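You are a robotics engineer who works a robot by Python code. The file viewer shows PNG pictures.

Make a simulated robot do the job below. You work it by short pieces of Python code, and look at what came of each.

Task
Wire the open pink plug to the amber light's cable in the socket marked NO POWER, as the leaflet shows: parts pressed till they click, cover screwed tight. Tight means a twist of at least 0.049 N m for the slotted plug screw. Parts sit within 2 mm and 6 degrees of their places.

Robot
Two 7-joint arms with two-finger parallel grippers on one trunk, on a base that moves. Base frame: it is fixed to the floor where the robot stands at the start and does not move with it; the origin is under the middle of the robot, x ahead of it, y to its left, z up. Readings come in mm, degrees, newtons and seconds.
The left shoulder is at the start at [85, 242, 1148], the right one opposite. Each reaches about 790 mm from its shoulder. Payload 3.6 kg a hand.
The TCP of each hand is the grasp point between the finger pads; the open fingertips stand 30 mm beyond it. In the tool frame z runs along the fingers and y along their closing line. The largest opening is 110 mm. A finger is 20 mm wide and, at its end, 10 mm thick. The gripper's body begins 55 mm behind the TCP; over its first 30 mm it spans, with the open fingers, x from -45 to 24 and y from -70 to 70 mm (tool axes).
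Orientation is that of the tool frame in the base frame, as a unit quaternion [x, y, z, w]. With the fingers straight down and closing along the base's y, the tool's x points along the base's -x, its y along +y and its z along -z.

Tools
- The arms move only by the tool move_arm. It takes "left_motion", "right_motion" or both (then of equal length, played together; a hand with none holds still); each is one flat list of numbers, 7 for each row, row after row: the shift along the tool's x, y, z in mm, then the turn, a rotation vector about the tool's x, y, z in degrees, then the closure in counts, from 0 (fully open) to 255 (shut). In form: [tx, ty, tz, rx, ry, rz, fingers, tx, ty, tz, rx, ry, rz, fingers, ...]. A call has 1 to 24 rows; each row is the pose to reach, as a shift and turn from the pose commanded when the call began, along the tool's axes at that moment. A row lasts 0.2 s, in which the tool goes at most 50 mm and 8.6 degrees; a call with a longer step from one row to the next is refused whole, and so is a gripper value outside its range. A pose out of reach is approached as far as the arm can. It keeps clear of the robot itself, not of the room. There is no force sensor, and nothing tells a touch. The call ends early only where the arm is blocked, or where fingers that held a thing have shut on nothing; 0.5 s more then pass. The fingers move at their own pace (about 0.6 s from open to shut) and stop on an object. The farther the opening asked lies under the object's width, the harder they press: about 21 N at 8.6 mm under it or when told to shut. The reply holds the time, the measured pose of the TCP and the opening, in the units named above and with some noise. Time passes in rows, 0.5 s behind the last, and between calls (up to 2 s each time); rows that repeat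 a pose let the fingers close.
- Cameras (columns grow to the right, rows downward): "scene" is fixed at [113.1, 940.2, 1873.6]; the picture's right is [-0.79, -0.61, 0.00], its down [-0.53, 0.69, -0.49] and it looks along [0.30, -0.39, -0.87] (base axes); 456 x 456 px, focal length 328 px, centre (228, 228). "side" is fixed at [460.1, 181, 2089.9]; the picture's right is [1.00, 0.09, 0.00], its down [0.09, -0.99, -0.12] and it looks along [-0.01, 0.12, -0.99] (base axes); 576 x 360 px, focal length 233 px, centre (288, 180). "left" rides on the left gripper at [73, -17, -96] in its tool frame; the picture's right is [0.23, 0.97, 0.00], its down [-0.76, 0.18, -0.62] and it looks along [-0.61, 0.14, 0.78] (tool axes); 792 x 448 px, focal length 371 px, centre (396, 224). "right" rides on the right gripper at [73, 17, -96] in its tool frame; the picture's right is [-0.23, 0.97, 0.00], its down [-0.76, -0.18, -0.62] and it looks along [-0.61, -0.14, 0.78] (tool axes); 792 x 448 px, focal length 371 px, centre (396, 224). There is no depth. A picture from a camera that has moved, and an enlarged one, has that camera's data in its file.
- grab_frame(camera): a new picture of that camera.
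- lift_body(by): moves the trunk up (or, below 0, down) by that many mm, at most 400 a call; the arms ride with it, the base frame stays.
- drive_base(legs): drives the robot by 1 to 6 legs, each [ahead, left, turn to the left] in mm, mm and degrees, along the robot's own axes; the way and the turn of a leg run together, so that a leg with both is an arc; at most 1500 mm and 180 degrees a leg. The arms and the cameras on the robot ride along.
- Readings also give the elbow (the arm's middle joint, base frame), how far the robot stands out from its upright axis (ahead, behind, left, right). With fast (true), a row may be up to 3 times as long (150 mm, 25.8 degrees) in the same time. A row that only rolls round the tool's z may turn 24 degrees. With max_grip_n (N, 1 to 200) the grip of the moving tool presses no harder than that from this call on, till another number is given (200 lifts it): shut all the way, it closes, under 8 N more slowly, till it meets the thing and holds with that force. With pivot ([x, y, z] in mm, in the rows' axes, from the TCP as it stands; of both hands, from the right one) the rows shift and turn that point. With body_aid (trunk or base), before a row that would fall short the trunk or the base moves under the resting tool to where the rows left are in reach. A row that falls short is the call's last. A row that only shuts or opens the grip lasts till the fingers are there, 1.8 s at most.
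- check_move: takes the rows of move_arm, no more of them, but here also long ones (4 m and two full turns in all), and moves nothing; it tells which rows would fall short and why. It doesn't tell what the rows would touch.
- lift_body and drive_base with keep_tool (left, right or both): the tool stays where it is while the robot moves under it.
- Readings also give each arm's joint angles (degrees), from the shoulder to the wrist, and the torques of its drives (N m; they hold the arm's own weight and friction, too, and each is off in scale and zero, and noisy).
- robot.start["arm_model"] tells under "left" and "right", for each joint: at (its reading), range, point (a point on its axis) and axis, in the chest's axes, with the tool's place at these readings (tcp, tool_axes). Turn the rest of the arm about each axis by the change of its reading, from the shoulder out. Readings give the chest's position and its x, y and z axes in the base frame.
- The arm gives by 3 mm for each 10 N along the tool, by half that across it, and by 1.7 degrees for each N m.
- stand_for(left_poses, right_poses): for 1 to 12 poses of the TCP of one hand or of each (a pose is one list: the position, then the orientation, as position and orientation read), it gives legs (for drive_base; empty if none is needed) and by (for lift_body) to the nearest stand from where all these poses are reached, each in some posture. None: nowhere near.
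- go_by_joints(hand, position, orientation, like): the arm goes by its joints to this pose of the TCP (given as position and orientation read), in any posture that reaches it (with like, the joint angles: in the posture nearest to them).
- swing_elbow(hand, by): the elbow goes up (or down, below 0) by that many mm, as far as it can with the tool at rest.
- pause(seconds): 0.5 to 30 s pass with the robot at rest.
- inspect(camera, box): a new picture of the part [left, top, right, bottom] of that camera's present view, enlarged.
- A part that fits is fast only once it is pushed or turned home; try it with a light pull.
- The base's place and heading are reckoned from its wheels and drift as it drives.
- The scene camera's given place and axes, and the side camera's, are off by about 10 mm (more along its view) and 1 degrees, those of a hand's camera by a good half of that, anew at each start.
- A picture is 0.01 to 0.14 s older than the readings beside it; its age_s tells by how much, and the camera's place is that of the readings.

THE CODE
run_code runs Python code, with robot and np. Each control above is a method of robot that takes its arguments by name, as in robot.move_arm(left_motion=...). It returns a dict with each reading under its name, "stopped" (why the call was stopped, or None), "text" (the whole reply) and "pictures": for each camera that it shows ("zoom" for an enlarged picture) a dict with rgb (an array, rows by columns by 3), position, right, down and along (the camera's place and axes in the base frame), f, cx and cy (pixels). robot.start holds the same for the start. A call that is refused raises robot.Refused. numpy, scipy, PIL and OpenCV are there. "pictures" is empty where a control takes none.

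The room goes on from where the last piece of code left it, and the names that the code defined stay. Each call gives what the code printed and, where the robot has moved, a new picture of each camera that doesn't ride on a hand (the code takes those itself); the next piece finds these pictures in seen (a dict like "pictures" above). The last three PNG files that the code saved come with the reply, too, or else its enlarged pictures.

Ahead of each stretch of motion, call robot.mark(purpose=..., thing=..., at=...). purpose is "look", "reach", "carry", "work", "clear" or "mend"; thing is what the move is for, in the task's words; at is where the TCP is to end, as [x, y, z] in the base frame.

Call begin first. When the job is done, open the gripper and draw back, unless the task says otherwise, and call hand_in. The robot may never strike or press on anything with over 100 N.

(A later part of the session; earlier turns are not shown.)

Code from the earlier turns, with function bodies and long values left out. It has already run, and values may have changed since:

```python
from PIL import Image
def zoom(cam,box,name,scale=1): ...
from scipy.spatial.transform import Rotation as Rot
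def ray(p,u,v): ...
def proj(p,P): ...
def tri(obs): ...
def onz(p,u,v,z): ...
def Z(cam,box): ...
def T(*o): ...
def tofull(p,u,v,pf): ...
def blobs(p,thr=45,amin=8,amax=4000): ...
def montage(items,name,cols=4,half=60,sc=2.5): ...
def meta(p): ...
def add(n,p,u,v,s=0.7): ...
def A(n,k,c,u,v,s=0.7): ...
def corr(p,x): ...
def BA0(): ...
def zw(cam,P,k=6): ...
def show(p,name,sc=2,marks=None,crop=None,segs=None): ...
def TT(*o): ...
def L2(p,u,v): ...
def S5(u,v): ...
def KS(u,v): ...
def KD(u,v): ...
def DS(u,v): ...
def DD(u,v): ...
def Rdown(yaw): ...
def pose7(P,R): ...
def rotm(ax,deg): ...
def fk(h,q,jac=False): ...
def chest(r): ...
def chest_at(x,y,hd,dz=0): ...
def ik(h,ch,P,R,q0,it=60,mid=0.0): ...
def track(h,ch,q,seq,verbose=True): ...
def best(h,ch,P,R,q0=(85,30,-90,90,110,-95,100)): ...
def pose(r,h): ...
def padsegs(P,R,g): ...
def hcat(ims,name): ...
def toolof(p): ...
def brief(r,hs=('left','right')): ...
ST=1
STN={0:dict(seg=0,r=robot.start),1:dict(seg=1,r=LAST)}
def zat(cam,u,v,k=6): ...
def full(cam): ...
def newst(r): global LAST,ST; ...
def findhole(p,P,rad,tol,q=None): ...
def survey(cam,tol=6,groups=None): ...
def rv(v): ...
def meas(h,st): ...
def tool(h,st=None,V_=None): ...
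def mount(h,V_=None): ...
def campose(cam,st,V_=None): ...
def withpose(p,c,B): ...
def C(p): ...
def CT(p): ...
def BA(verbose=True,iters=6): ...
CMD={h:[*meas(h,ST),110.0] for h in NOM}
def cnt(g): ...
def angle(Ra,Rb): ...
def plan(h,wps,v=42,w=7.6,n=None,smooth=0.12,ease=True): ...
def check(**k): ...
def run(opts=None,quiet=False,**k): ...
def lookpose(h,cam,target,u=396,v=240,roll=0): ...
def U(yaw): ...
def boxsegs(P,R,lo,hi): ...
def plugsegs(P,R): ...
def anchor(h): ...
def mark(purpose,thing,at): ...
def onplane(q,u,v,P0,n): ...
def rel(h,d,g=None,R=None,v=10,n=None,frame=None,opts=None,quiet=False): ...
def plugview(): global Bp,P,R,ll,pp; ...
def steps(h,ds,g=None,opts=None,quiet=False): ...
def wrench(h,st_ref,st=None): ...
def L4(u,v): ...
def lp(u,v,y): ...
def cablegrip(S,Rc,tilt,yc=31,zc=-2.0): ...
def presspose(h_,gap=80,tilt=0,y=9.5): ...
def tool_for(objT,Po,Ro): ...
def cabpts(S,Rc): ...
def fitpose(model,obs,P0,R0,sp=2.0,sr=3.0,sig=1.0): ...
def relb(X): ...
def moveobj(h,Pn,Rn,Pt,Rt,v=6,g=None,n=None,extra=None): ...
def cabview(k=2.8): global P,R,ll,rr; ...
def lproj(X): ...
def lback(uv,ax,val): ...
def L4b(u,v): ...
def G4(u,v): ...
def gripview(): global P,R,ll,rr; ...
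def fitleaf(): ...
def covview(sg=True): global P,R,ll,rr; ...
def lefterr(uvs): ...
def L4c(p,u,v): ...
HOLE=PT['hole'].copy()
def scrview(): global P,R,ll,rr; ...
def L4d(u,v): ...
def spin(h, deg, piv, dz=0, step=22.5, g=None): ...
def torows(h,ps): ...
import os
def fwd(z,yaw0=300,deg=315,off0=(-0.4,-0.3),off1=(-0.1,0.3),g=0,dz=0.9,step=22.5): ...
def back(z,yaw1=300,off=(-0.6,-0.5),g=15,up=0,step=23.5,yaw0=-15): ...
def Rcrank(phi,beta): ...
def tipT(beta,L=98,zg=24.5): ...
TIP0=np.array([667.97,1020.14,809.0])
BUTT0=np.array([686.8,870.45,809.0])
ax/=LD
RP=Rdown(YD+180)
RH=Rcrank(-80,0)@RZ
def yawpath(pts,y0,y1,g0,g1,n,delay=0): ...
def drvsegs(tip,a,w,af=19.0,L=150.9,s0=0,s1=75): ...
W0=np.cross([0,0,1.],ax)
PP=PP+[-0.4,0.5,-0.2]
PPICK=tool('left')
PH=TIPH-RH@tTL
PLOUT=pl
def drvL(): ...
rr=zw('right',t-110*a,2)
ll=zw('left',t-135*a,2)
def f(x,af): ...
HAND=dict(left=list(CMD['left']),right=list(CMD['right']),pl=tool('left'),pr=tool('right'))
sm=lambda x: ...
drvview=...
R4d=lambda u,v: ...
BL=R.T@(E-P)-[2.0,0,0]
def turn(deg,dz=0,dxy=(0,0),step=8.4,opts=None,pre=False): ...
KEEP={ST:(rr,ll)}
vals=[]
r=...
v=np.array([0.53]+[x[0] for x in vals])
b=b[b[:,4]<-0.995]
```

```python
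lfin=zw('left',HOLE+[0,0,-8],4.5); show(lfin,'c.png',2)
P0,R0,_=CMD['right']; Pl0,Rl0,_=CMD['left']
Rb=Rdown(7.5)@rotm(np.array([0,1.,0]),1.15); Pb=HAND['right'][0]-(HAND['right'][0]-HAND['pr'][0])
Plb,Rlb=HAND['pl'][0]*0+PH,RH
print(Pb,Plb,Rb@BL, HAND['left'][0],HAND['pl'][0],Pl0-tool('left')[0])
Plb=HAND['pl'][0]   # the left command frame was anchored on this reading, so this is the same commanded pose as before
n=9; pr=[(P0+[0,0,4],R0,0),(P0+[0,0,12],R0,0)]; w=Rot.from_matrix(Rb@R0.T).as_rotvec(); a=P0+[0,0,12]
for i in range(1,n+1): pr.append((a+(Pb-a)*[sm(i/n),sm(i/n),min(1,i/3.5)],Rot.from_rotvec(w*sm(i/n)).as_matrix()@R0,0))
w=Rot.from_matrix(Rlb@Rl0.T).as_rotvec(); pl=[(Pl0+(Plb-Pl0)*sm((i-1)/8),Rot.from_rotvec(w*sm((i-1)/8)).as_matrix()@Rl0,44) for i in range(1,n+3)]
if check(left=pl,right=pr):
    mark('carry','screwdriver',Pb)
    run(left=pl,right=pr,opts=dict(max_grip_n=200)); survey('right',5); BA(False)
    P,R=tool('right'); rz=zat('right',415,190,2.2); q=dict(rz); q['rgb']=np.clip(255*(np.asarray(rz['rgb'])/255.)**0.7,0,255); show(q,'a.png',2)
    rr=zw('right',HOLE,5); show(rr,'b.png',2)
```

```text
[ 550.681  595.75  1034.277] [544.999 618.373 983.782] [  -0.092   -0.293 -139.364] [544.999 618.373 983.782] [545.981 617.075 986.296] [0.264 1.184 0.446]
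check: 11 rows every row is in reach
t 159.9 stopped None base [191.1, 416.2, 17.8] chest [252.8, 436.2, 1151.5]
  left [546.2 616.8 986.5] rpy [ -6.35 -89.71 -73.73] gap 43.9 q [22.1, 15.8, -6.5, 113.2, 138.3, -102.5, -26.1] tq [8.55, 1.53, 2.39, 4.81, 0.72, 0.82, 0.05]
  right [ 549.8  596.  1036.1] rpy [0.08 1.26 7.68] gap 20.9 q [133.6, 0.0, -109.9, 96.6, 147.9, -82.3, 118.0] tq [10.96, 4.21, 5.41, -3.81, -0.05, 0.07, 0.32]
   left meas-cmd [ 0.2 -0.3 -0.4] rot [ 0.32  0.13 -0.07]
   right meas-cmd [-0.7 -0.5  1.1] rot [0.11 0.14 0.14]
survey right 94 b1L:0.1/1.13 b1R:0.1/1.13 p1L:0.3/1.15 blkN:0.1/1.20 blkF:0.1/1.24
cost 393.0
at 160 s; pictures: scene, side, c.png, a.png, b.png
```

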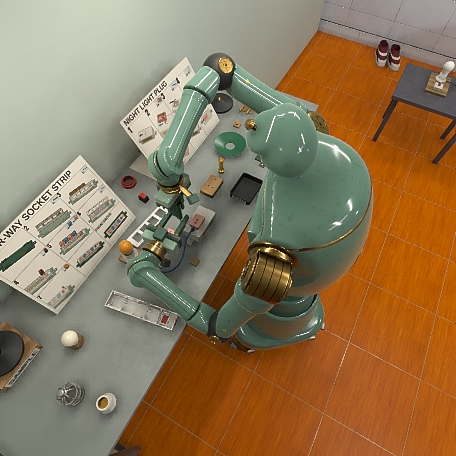

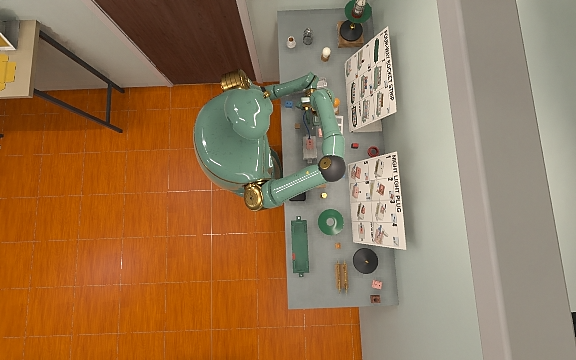

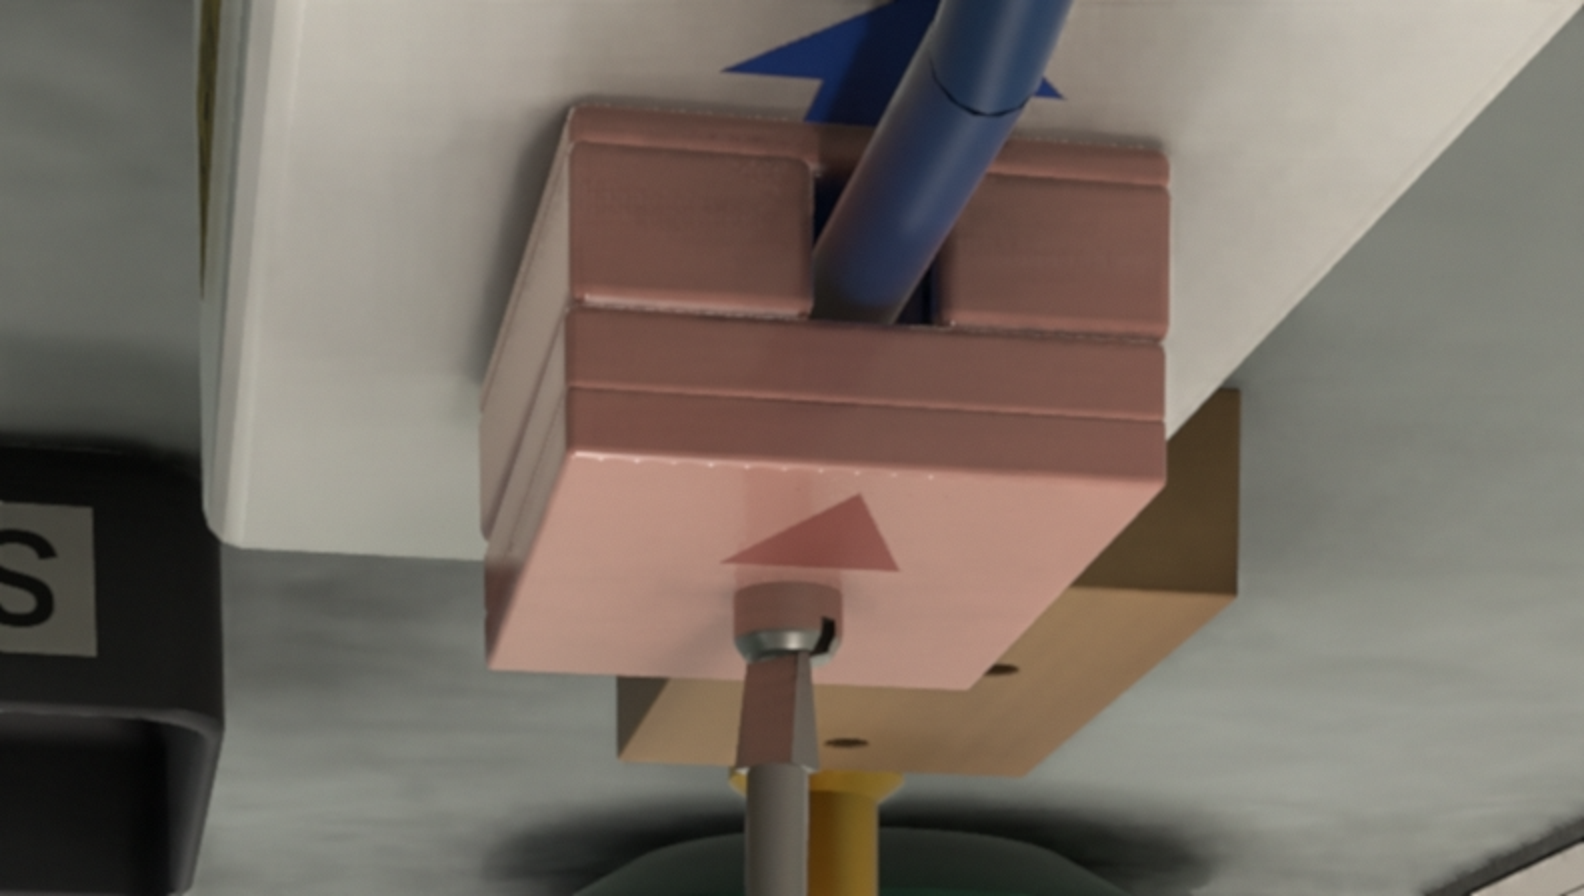

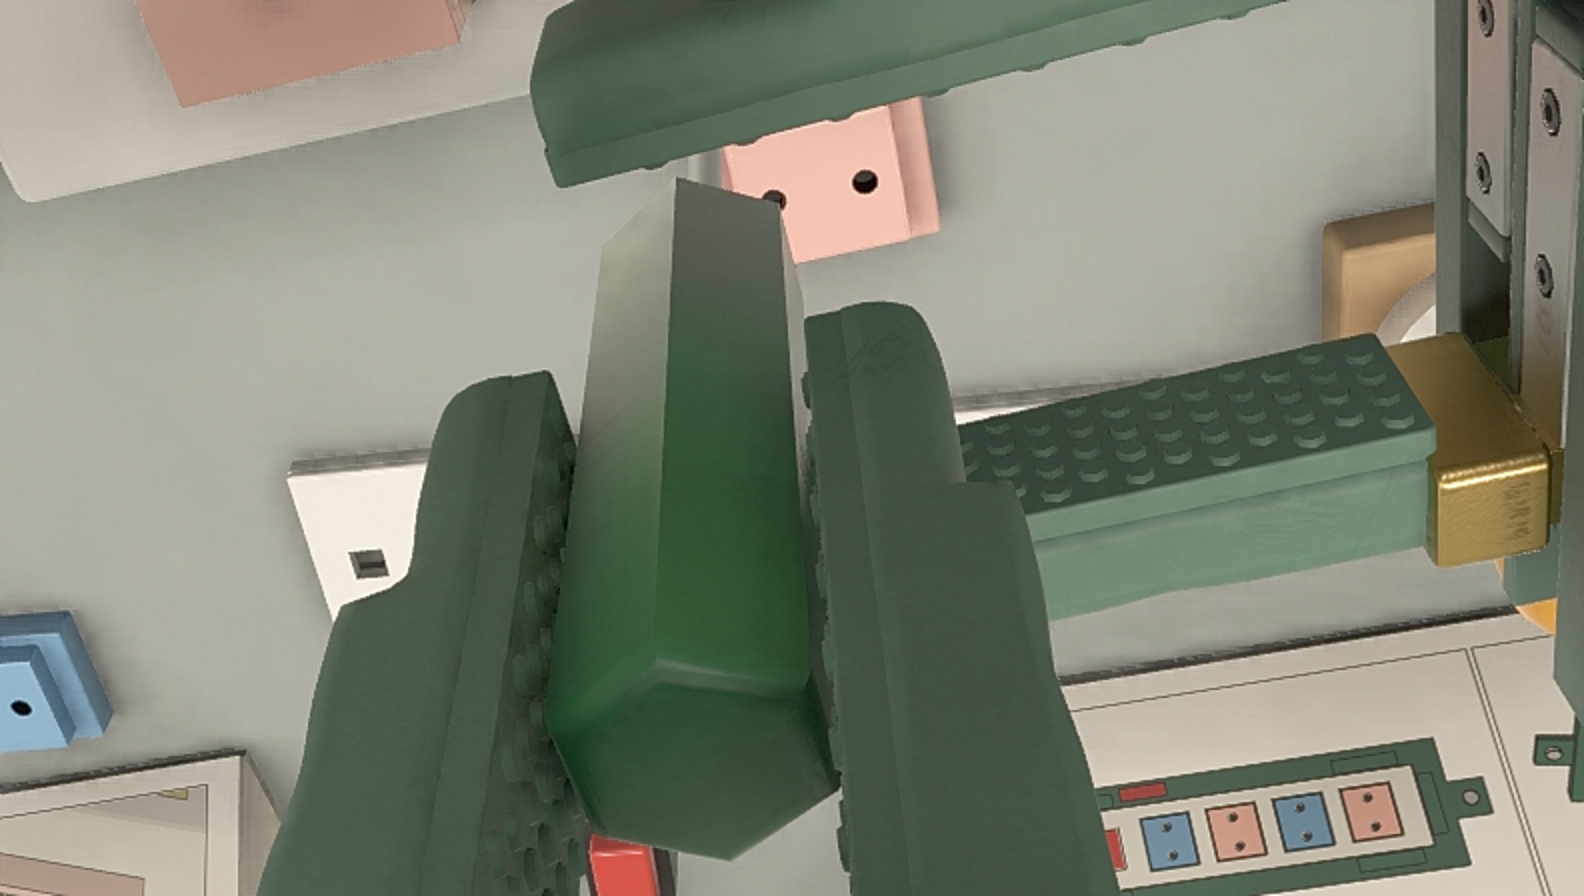

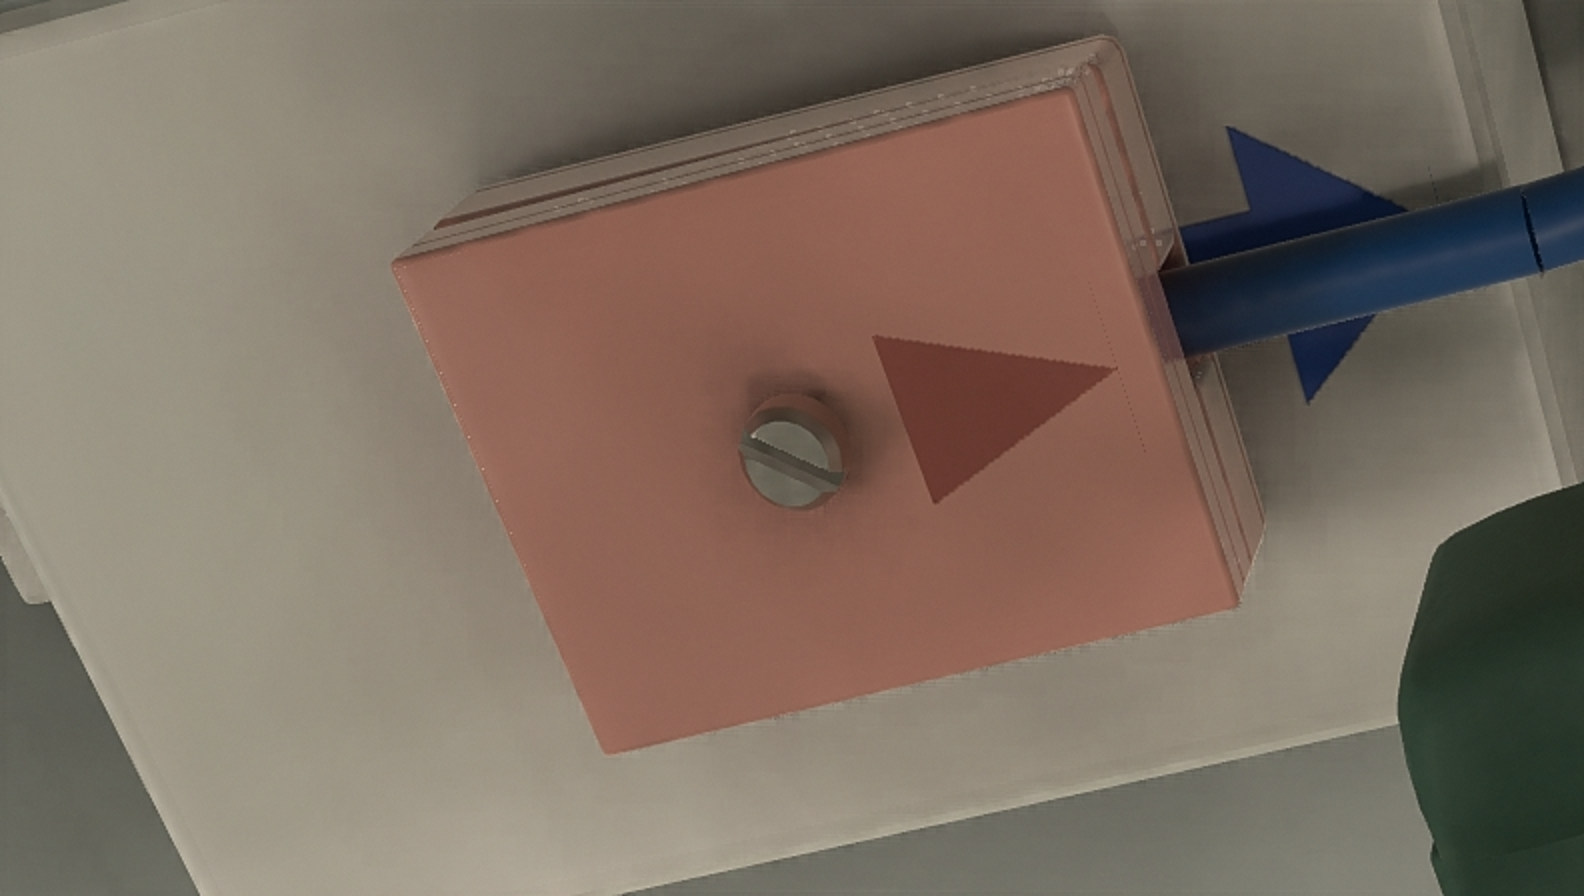

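```python
Pl0,Rl0,_=CMD['left']; mark('reach','screwdriver',Pl0)
run(left=[(Pl0,Rl0,0)]); BA(False)
t,a,w_=drvL(); ll=zw('left',t-100*a,1.8); q=dict(ll); q['rgb']=np.clip(255*(np.asarray(ll['rgb'])/255.)**0.6,0,255); show(q,'a.png',2,segs=drvsegs(t,a,w_)); os.remove('b.png'); os.remove('c.png')
```

```text
t 160.7 stopped None base [191.1, 416.2, 17.8] chest [252.7, 436.4, 1151.6]
  left [545.8 617.1 986.2] rpy [139.82 -89.84 139.82] gap 20.6 q [21.9, 15.7, -6.4, 113.0, 138.7, -102.6, -26.6] tq [8.68, 0.18, 2.23, 4.79, 0.66, 0.86, 0.03]
   left meas-cmd [ 0.4  0.2 -0.5] rot [-0.14 -0.14 -0.24]
cost 393.0
at 161 s; pictures: scene, side, a.png
```

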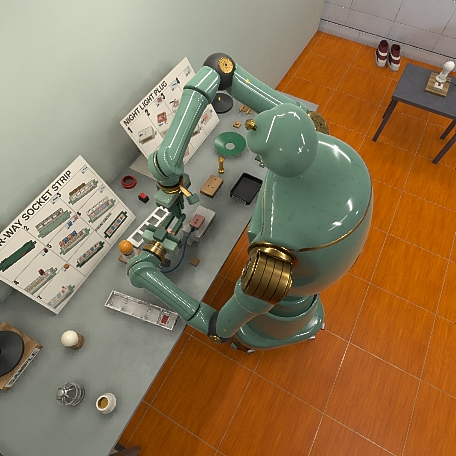

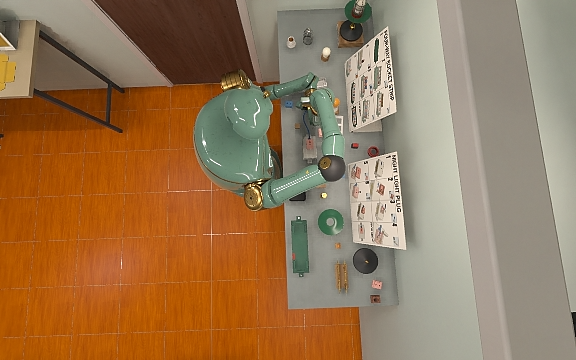

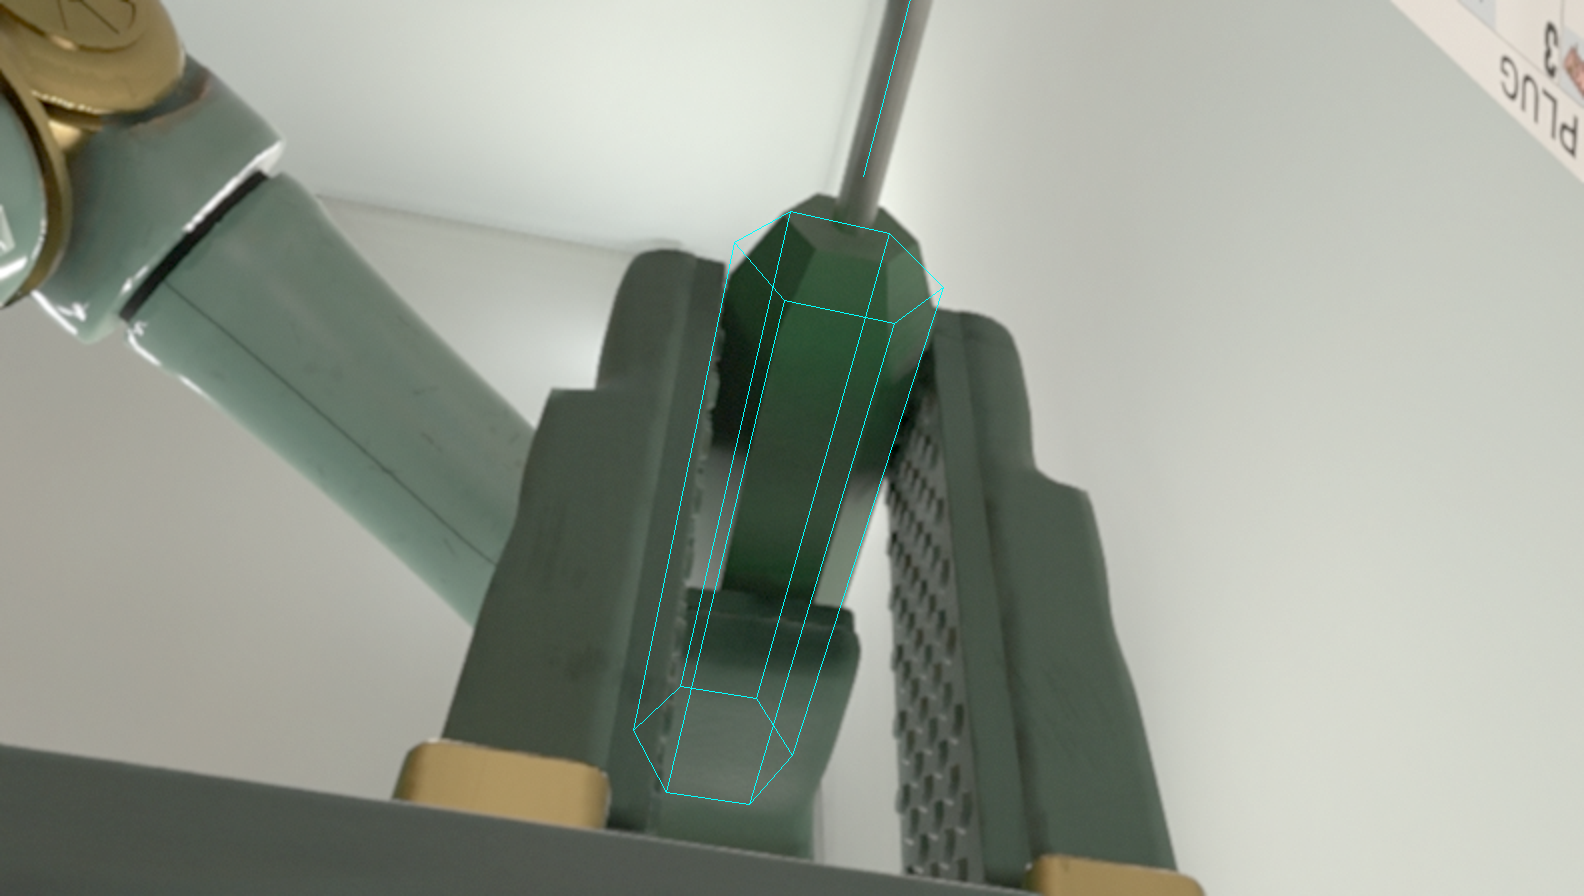

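```python
off=HAND['pl'][0]-HAND['left'][0]; PPb=PP+off
P0,R0,_=CMD['right']; Pl0,Rl0,_=CMD['left']
pl=[(Pl0,Rl0,0)]*4+[(p+off,R_,0) for p,R_,g in PLOUT[::-1][1:]]+[(PPb+[0,0,4],RP,0)]
PEND=np.array([520,430,1095.])
pr=[(P0,R0,44),(P0+[0,0,14],R0,44),(P0+[0,0,38],R0,44),(P0+[0,0,58],R0,44),(P0+[0,0,64],R0,44)]; a=pr[-1][0]; m=len(pl)-len(pr)
pr+=[(a+(PEND-a)*sm(i/10),R0,44+36*sm(i/10)) for i in range(1,m+1)]
if check(left=pl,right=pr):
    mark('carry','screwdriver',PPb)
    run(left=pl,right=pr); survey('right',5); BA(False)
    print(tool('left')[0]-PPICK[0])
    lz=zat('left',395,140,1.6); show(lz,'a.png',2,segs=drvsegs(TIP0,ax,W0))
    s6=zw('scene',TIP0-ax*60,6); show(s6,'b.png',2,marks=[TIP0,BUTT0])
    s7=zw('side',TIP0-ax*60,6); show(s7,'c.png',2,marks=[TIP0,BUTT0])
```

```text
check: 19 rows every row is in reach
t 165.2 stopped None base [191.1, 416.2, 17.8] chest [252.6, 436.3, 1151.6]
  left [680.1 930.  840.5] rpy [ -0.08   0.09 -82.87] gap 20.6 q [66.4, 25.7, -33.6, 54.1, 84.3, -122.7, -49.6] tq [17.2, 1.67, 4.22, 4.14, -0.11, 0.09, 0.01]
  right [ 519.3  429.  1097.8] rpy [-0.16  1.16  7.34] gap 79.2 q [148.4, 29.0, -107.6, 128.6, 154.8, -86.4, 122.2] tq [7.2, 0.3, 4.12, -4.04, 0.07, -0.04, 0.29]
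   left meas-cmd [ 0.9 -0.3  0.9] rot [0.12 0.1  0.03]
   right meas-cmd [ 0.1 -0.9  2.7] rot [-0.09 -0.06 -0.09]
survey right 96 b1L:0.7/1.14 b1R:0.7/1.13 p1L:0.5/1.14 p1R:0.5/1.14 p2F:1.4/1.05 p2N:1.2/1.02 blkN:0.5/1.18 blkF:0.6/1.21
cost 398.4
[ 1.463 -0.32   5.63 ]
at 165 s; pictures: scene, side, a.png, b.png, c.png
```

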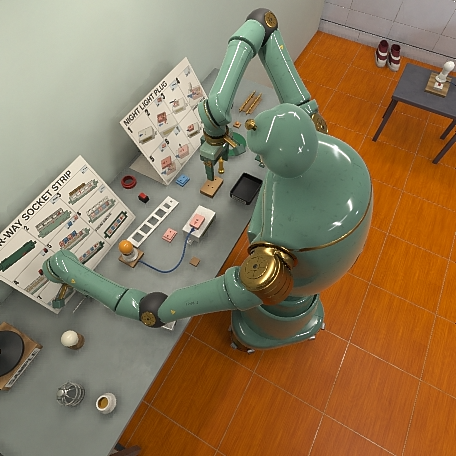

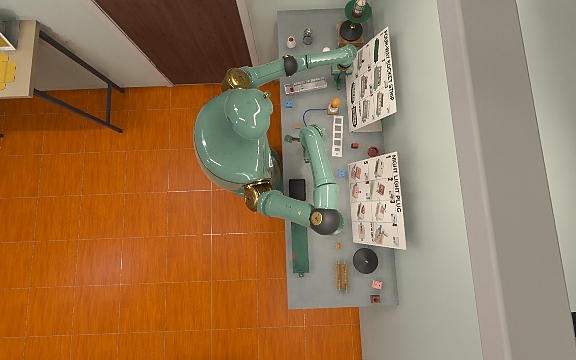

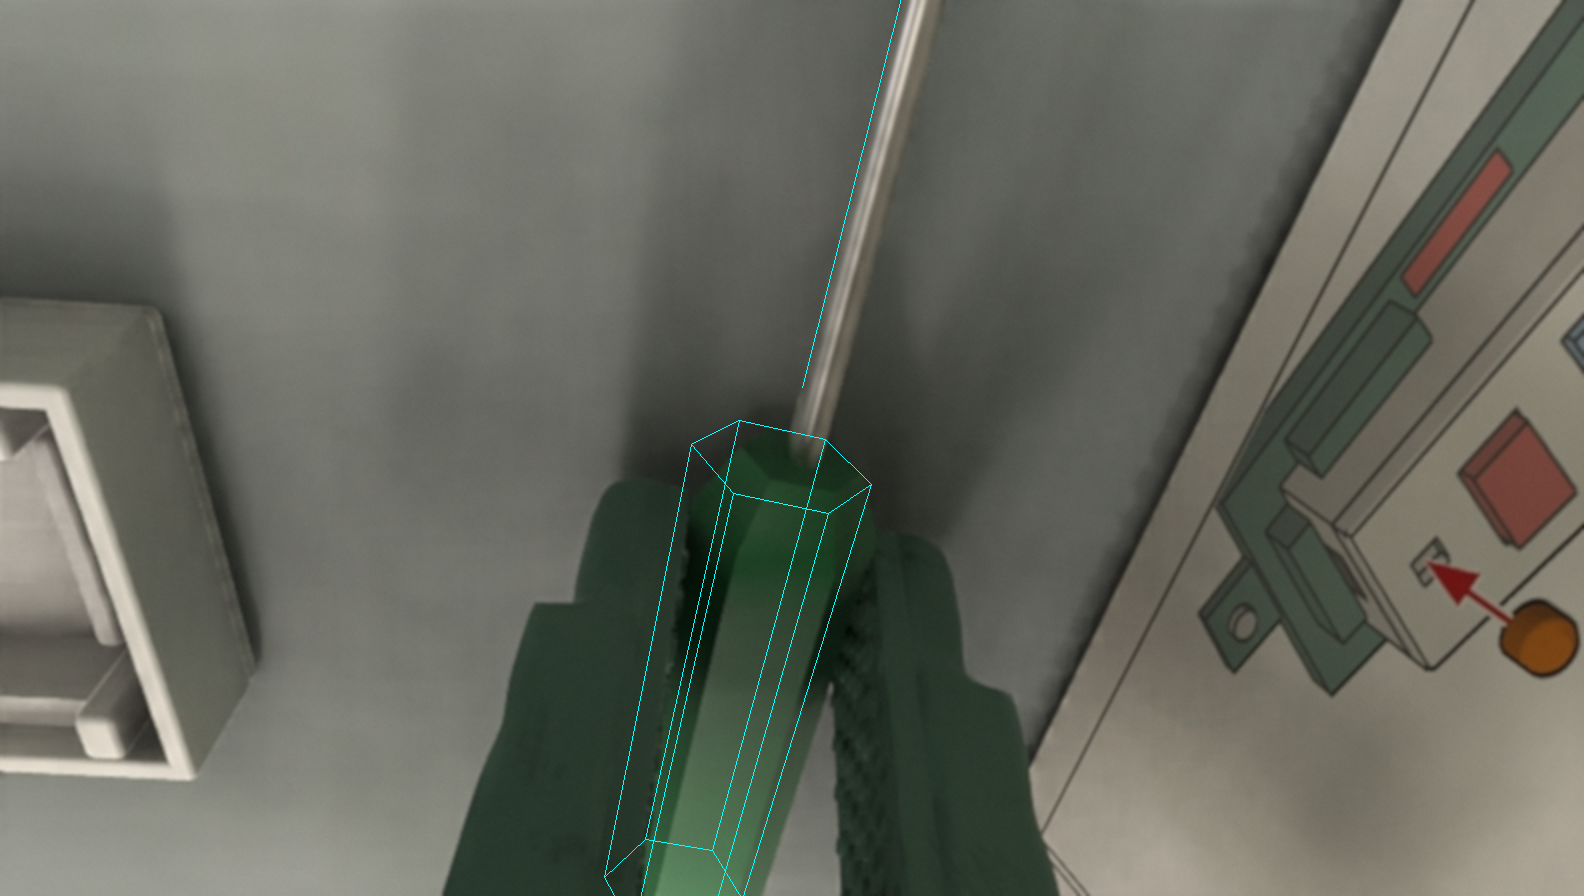

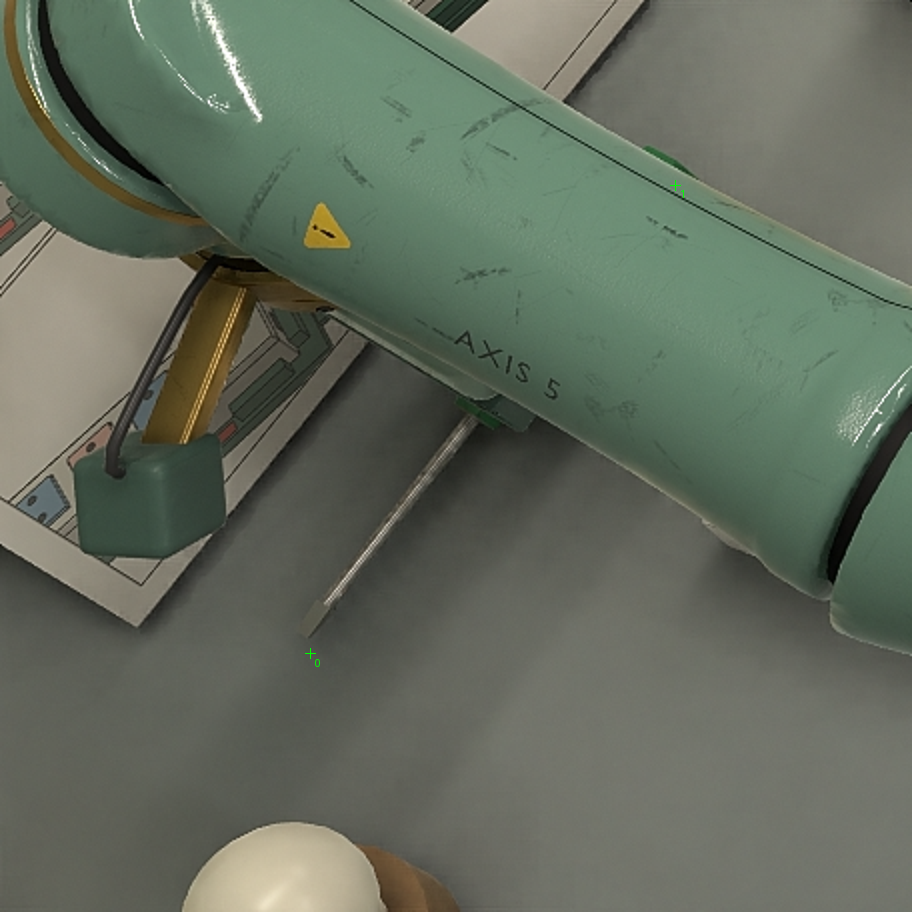

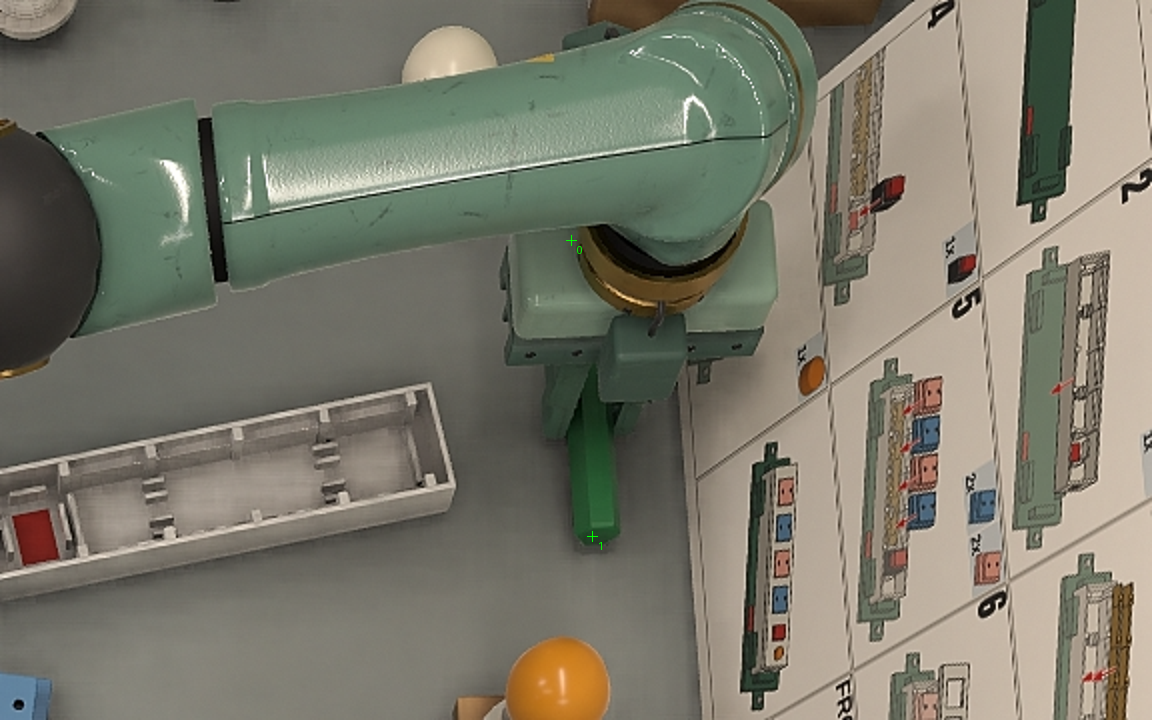

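```python
Pl0,Rl0,_=CMD['left']; Pd=Pl0+[-1,1.5,-6.2]; ref=ST
mark('carry','screwdriver',Pd)
run(left=[((Pl0+Pd)/2-[0,0,0.8],Rl0,0),(Pd,Rl0,0)]); print(wrench('left',[ref]))
mark('clear','screwdriver',Pd)
run(left=[(Pd,Rl0,34)]); BA(False); print(tool('left')[0]-PPICK[0])
lz=zat('left',395,140,1.6); show(lz,'a.png',2,segs=drvsegs(TIP0,ax,W0)); os.remove('b.png'); os.remove('c.png')
```

```text
t 166.1 stopped None base [191.1, 416.2, 17.8] chest [252.4, 435.9, 1151.7]
  left [678.  930.8 834.6] rpy [ -0.01  -0.16 -82.87] gap 20.6 q [65.9, 25.7, -33.4, 53.5, 83.6, -121.3, -51.0] tq [15.64, 2.24, 3.39, 3.3, -0.42, -0.03, 0.01]
   left meas-cmd [ 0.4 -0.7  0.6] rot [-0.2  -0.05 -0.04]
[ 0.2  1.5 -3.5]
t 166.7 stopped None base [191.1, 416.2, 17.8] chest [252.6, 436.2, 1151.6]
  left [678.5 931.1 831.4] rpy [ -0.01  -0.16 -82.87] gap 33.7 q [65.8, 25.7, -33.5, 53.5, 83.5, -121.1, -51.0] tq [16.45, 2.8, 4.01, 4.36, -0.04, 0.02, 0.06]
   left meas-cmd [ 0.2 -1.1 -1.3] rot [-0.17  0.   -0.04]
cost 398.4
[-0.172  0.391 -2.804]
at 167 s; pictures: scene, side, a.png
```

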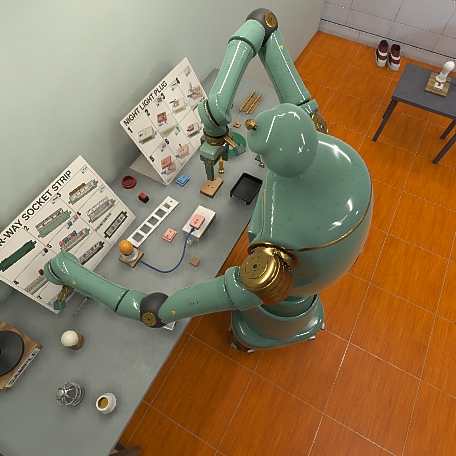

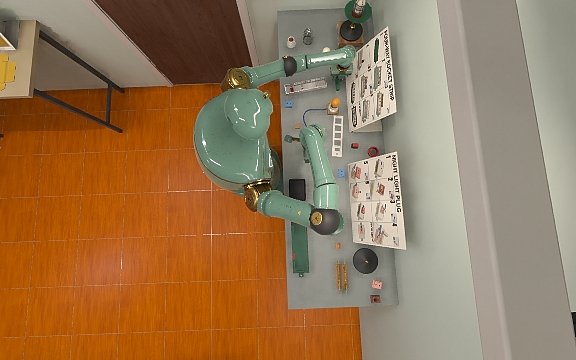

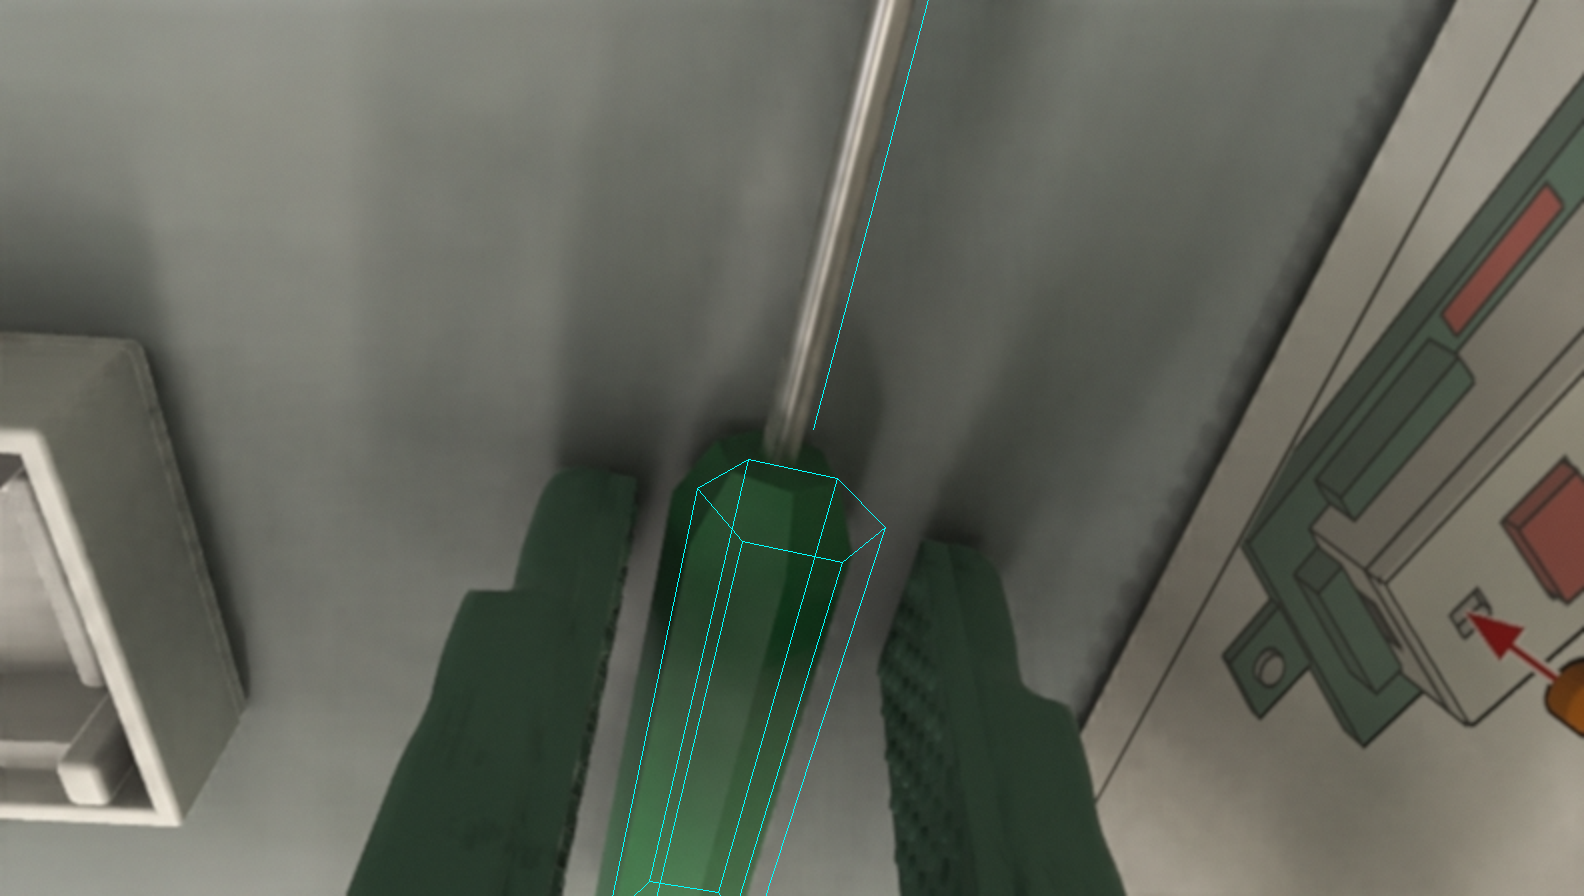

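```python
lz2=zat('left',395,140,1.6); q=dict(lz2); q['rgb']=np.clip(255*(np.asarray(lz2['rgb'])/255.)**0.7,0,255); show(q,'a.png',2,segs=drvsegs(TIP0,ax,W0))
s7=zw('side',BUTT0+ax*15,6); show(s7,'b.png',6,crop=(218,110,358,250),segs=drvsegs(TIP0,ax,W0))
```

```text
at 167 s; pictures: a.png, b.png
```

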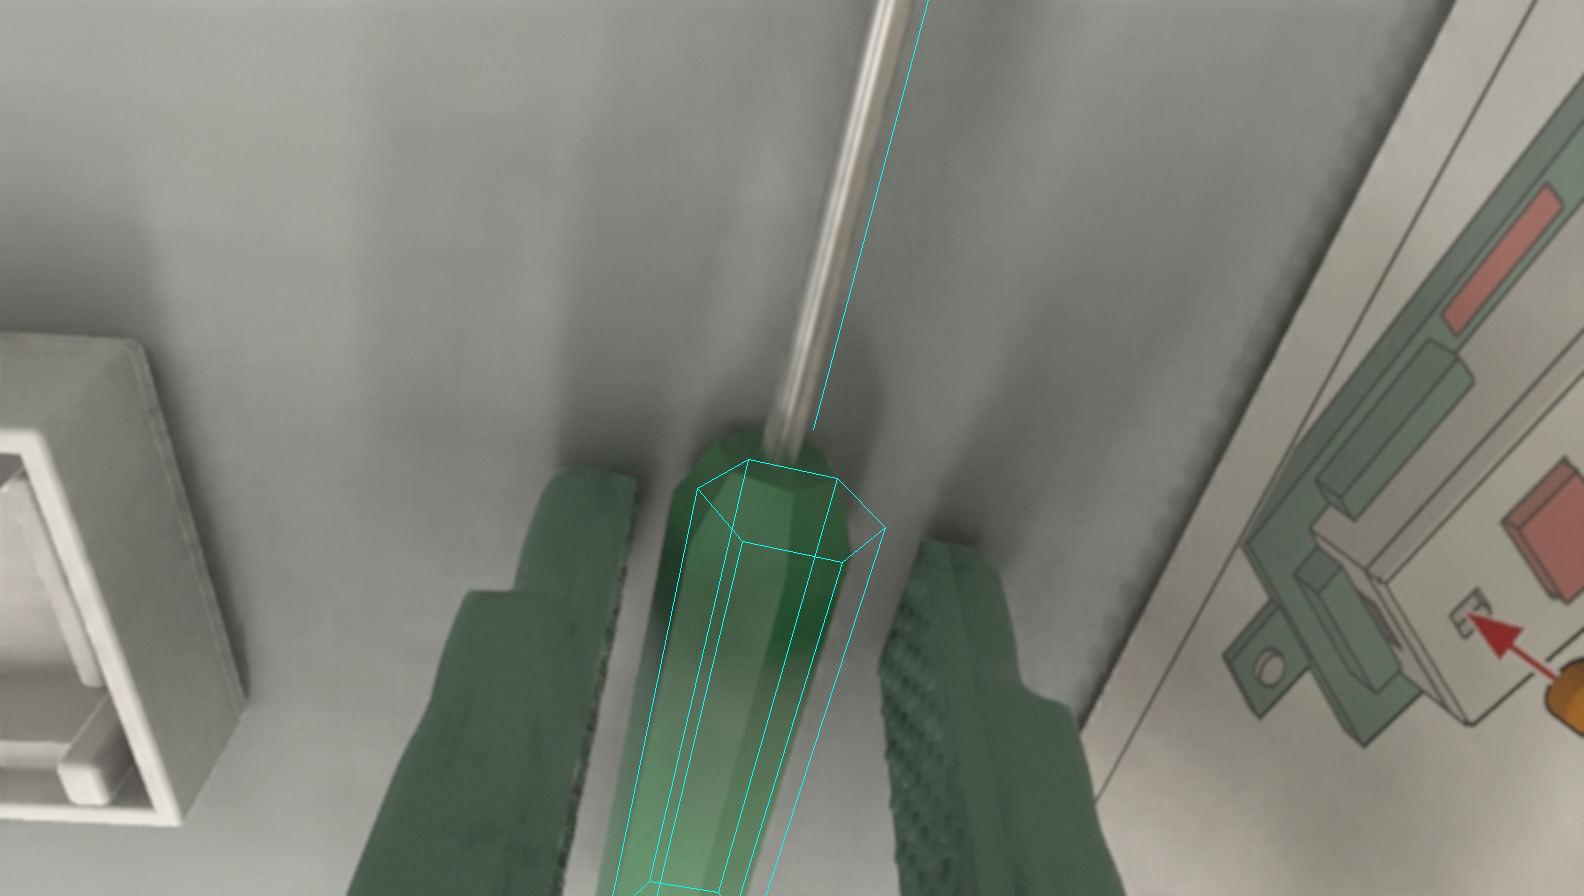

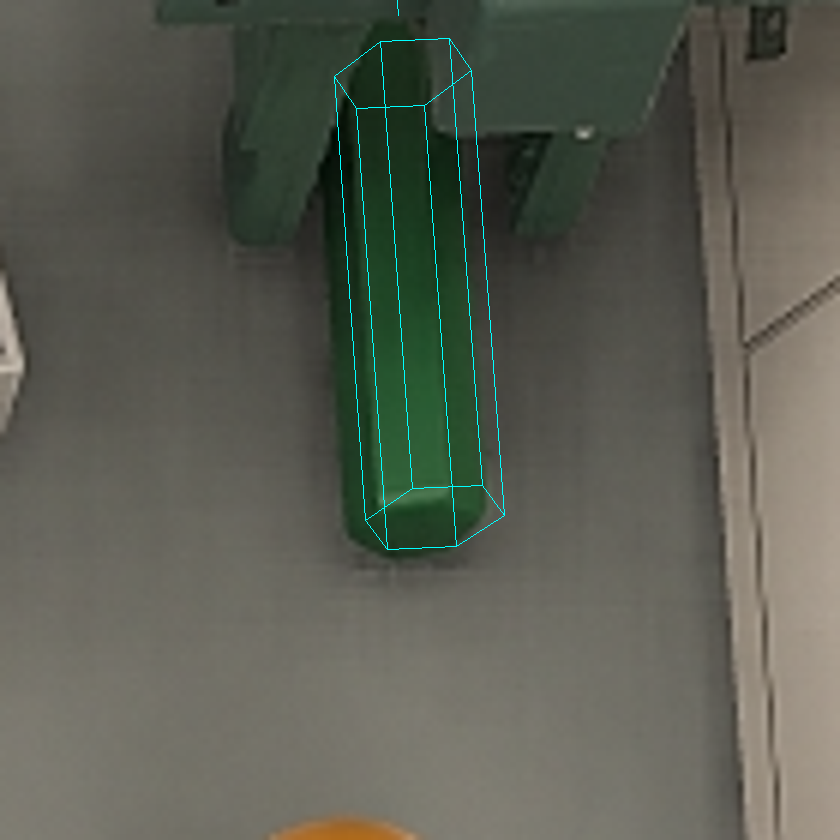

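```python
Pl0,Rl0,_=CMD['left']; PE=np.array([540,900,990.])
pl=[(Pl0+[-2,0,10],Rl0,34),(Pl0+[-2.5,0,32],Rl0,34)]; a=pl[-1][0]
for s,zf,g in ((0.06,0.27,34),(0.25,0.5,44),(0.5,0.7,60),(0.75,0.86,74),(0.93,0.96,80),(1,1,80)):
    pl.append((a+(PE-a)*[s,s,zf],Rl0,g))
if check(left=pl):
    mark('clear','screwdriver',PE); run(left=pl); BA(False)
    s6=zw('scene',TIP0-ax*75,6); show(s6,'a.png',2,marks=[TIP0,BUTT0])
    rr=zw('right',HOLE,3); show(rr,'b.png',2)
    now={c:full(c)['rgb'] for c in('scene','side')}; st0={c:robot.start['pictures'][c]['rgb'] for c in('scene','side')}
    top=np.hstack([np.asarray(st0['scene'])[40:,:300],np.asarray(now['scene'])[40:,:300]]); bot=np.hstack([np.asarray(st0['side'])[:320,200:500],np.asarray(now['side'])[:320,200:500]])
    im=Image.fromarray(np.vstack([top,bot]).astype(np.uint8)); im.resize((im.width*2,im.height*2),Image.BICUBIC).save('c.png')
```

```text
check: 8 rows every row is in reach
t 168.7 stopped None base [191.1, 416.2, 17.8] chest [252.8, 436.3, 1151.1]
  left [540.2 899.  988.8] rpy [  0.16  -0.01 -83.03] gap 79.9 q [74.7, 60.0, -50.4, 104.8, 135.8, -140.5, -7.6] tq [12.37, 2.76, 6.93, 0.62, 0.01, -0.05, 0.07]
   left meas-cmd [ 0.  -1.4 -1.8] rot [ 0.08 -0.14 -0.06]
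cost 398.4
at 169 s; pictures: scene, side, a.png, b.png, c.png
```

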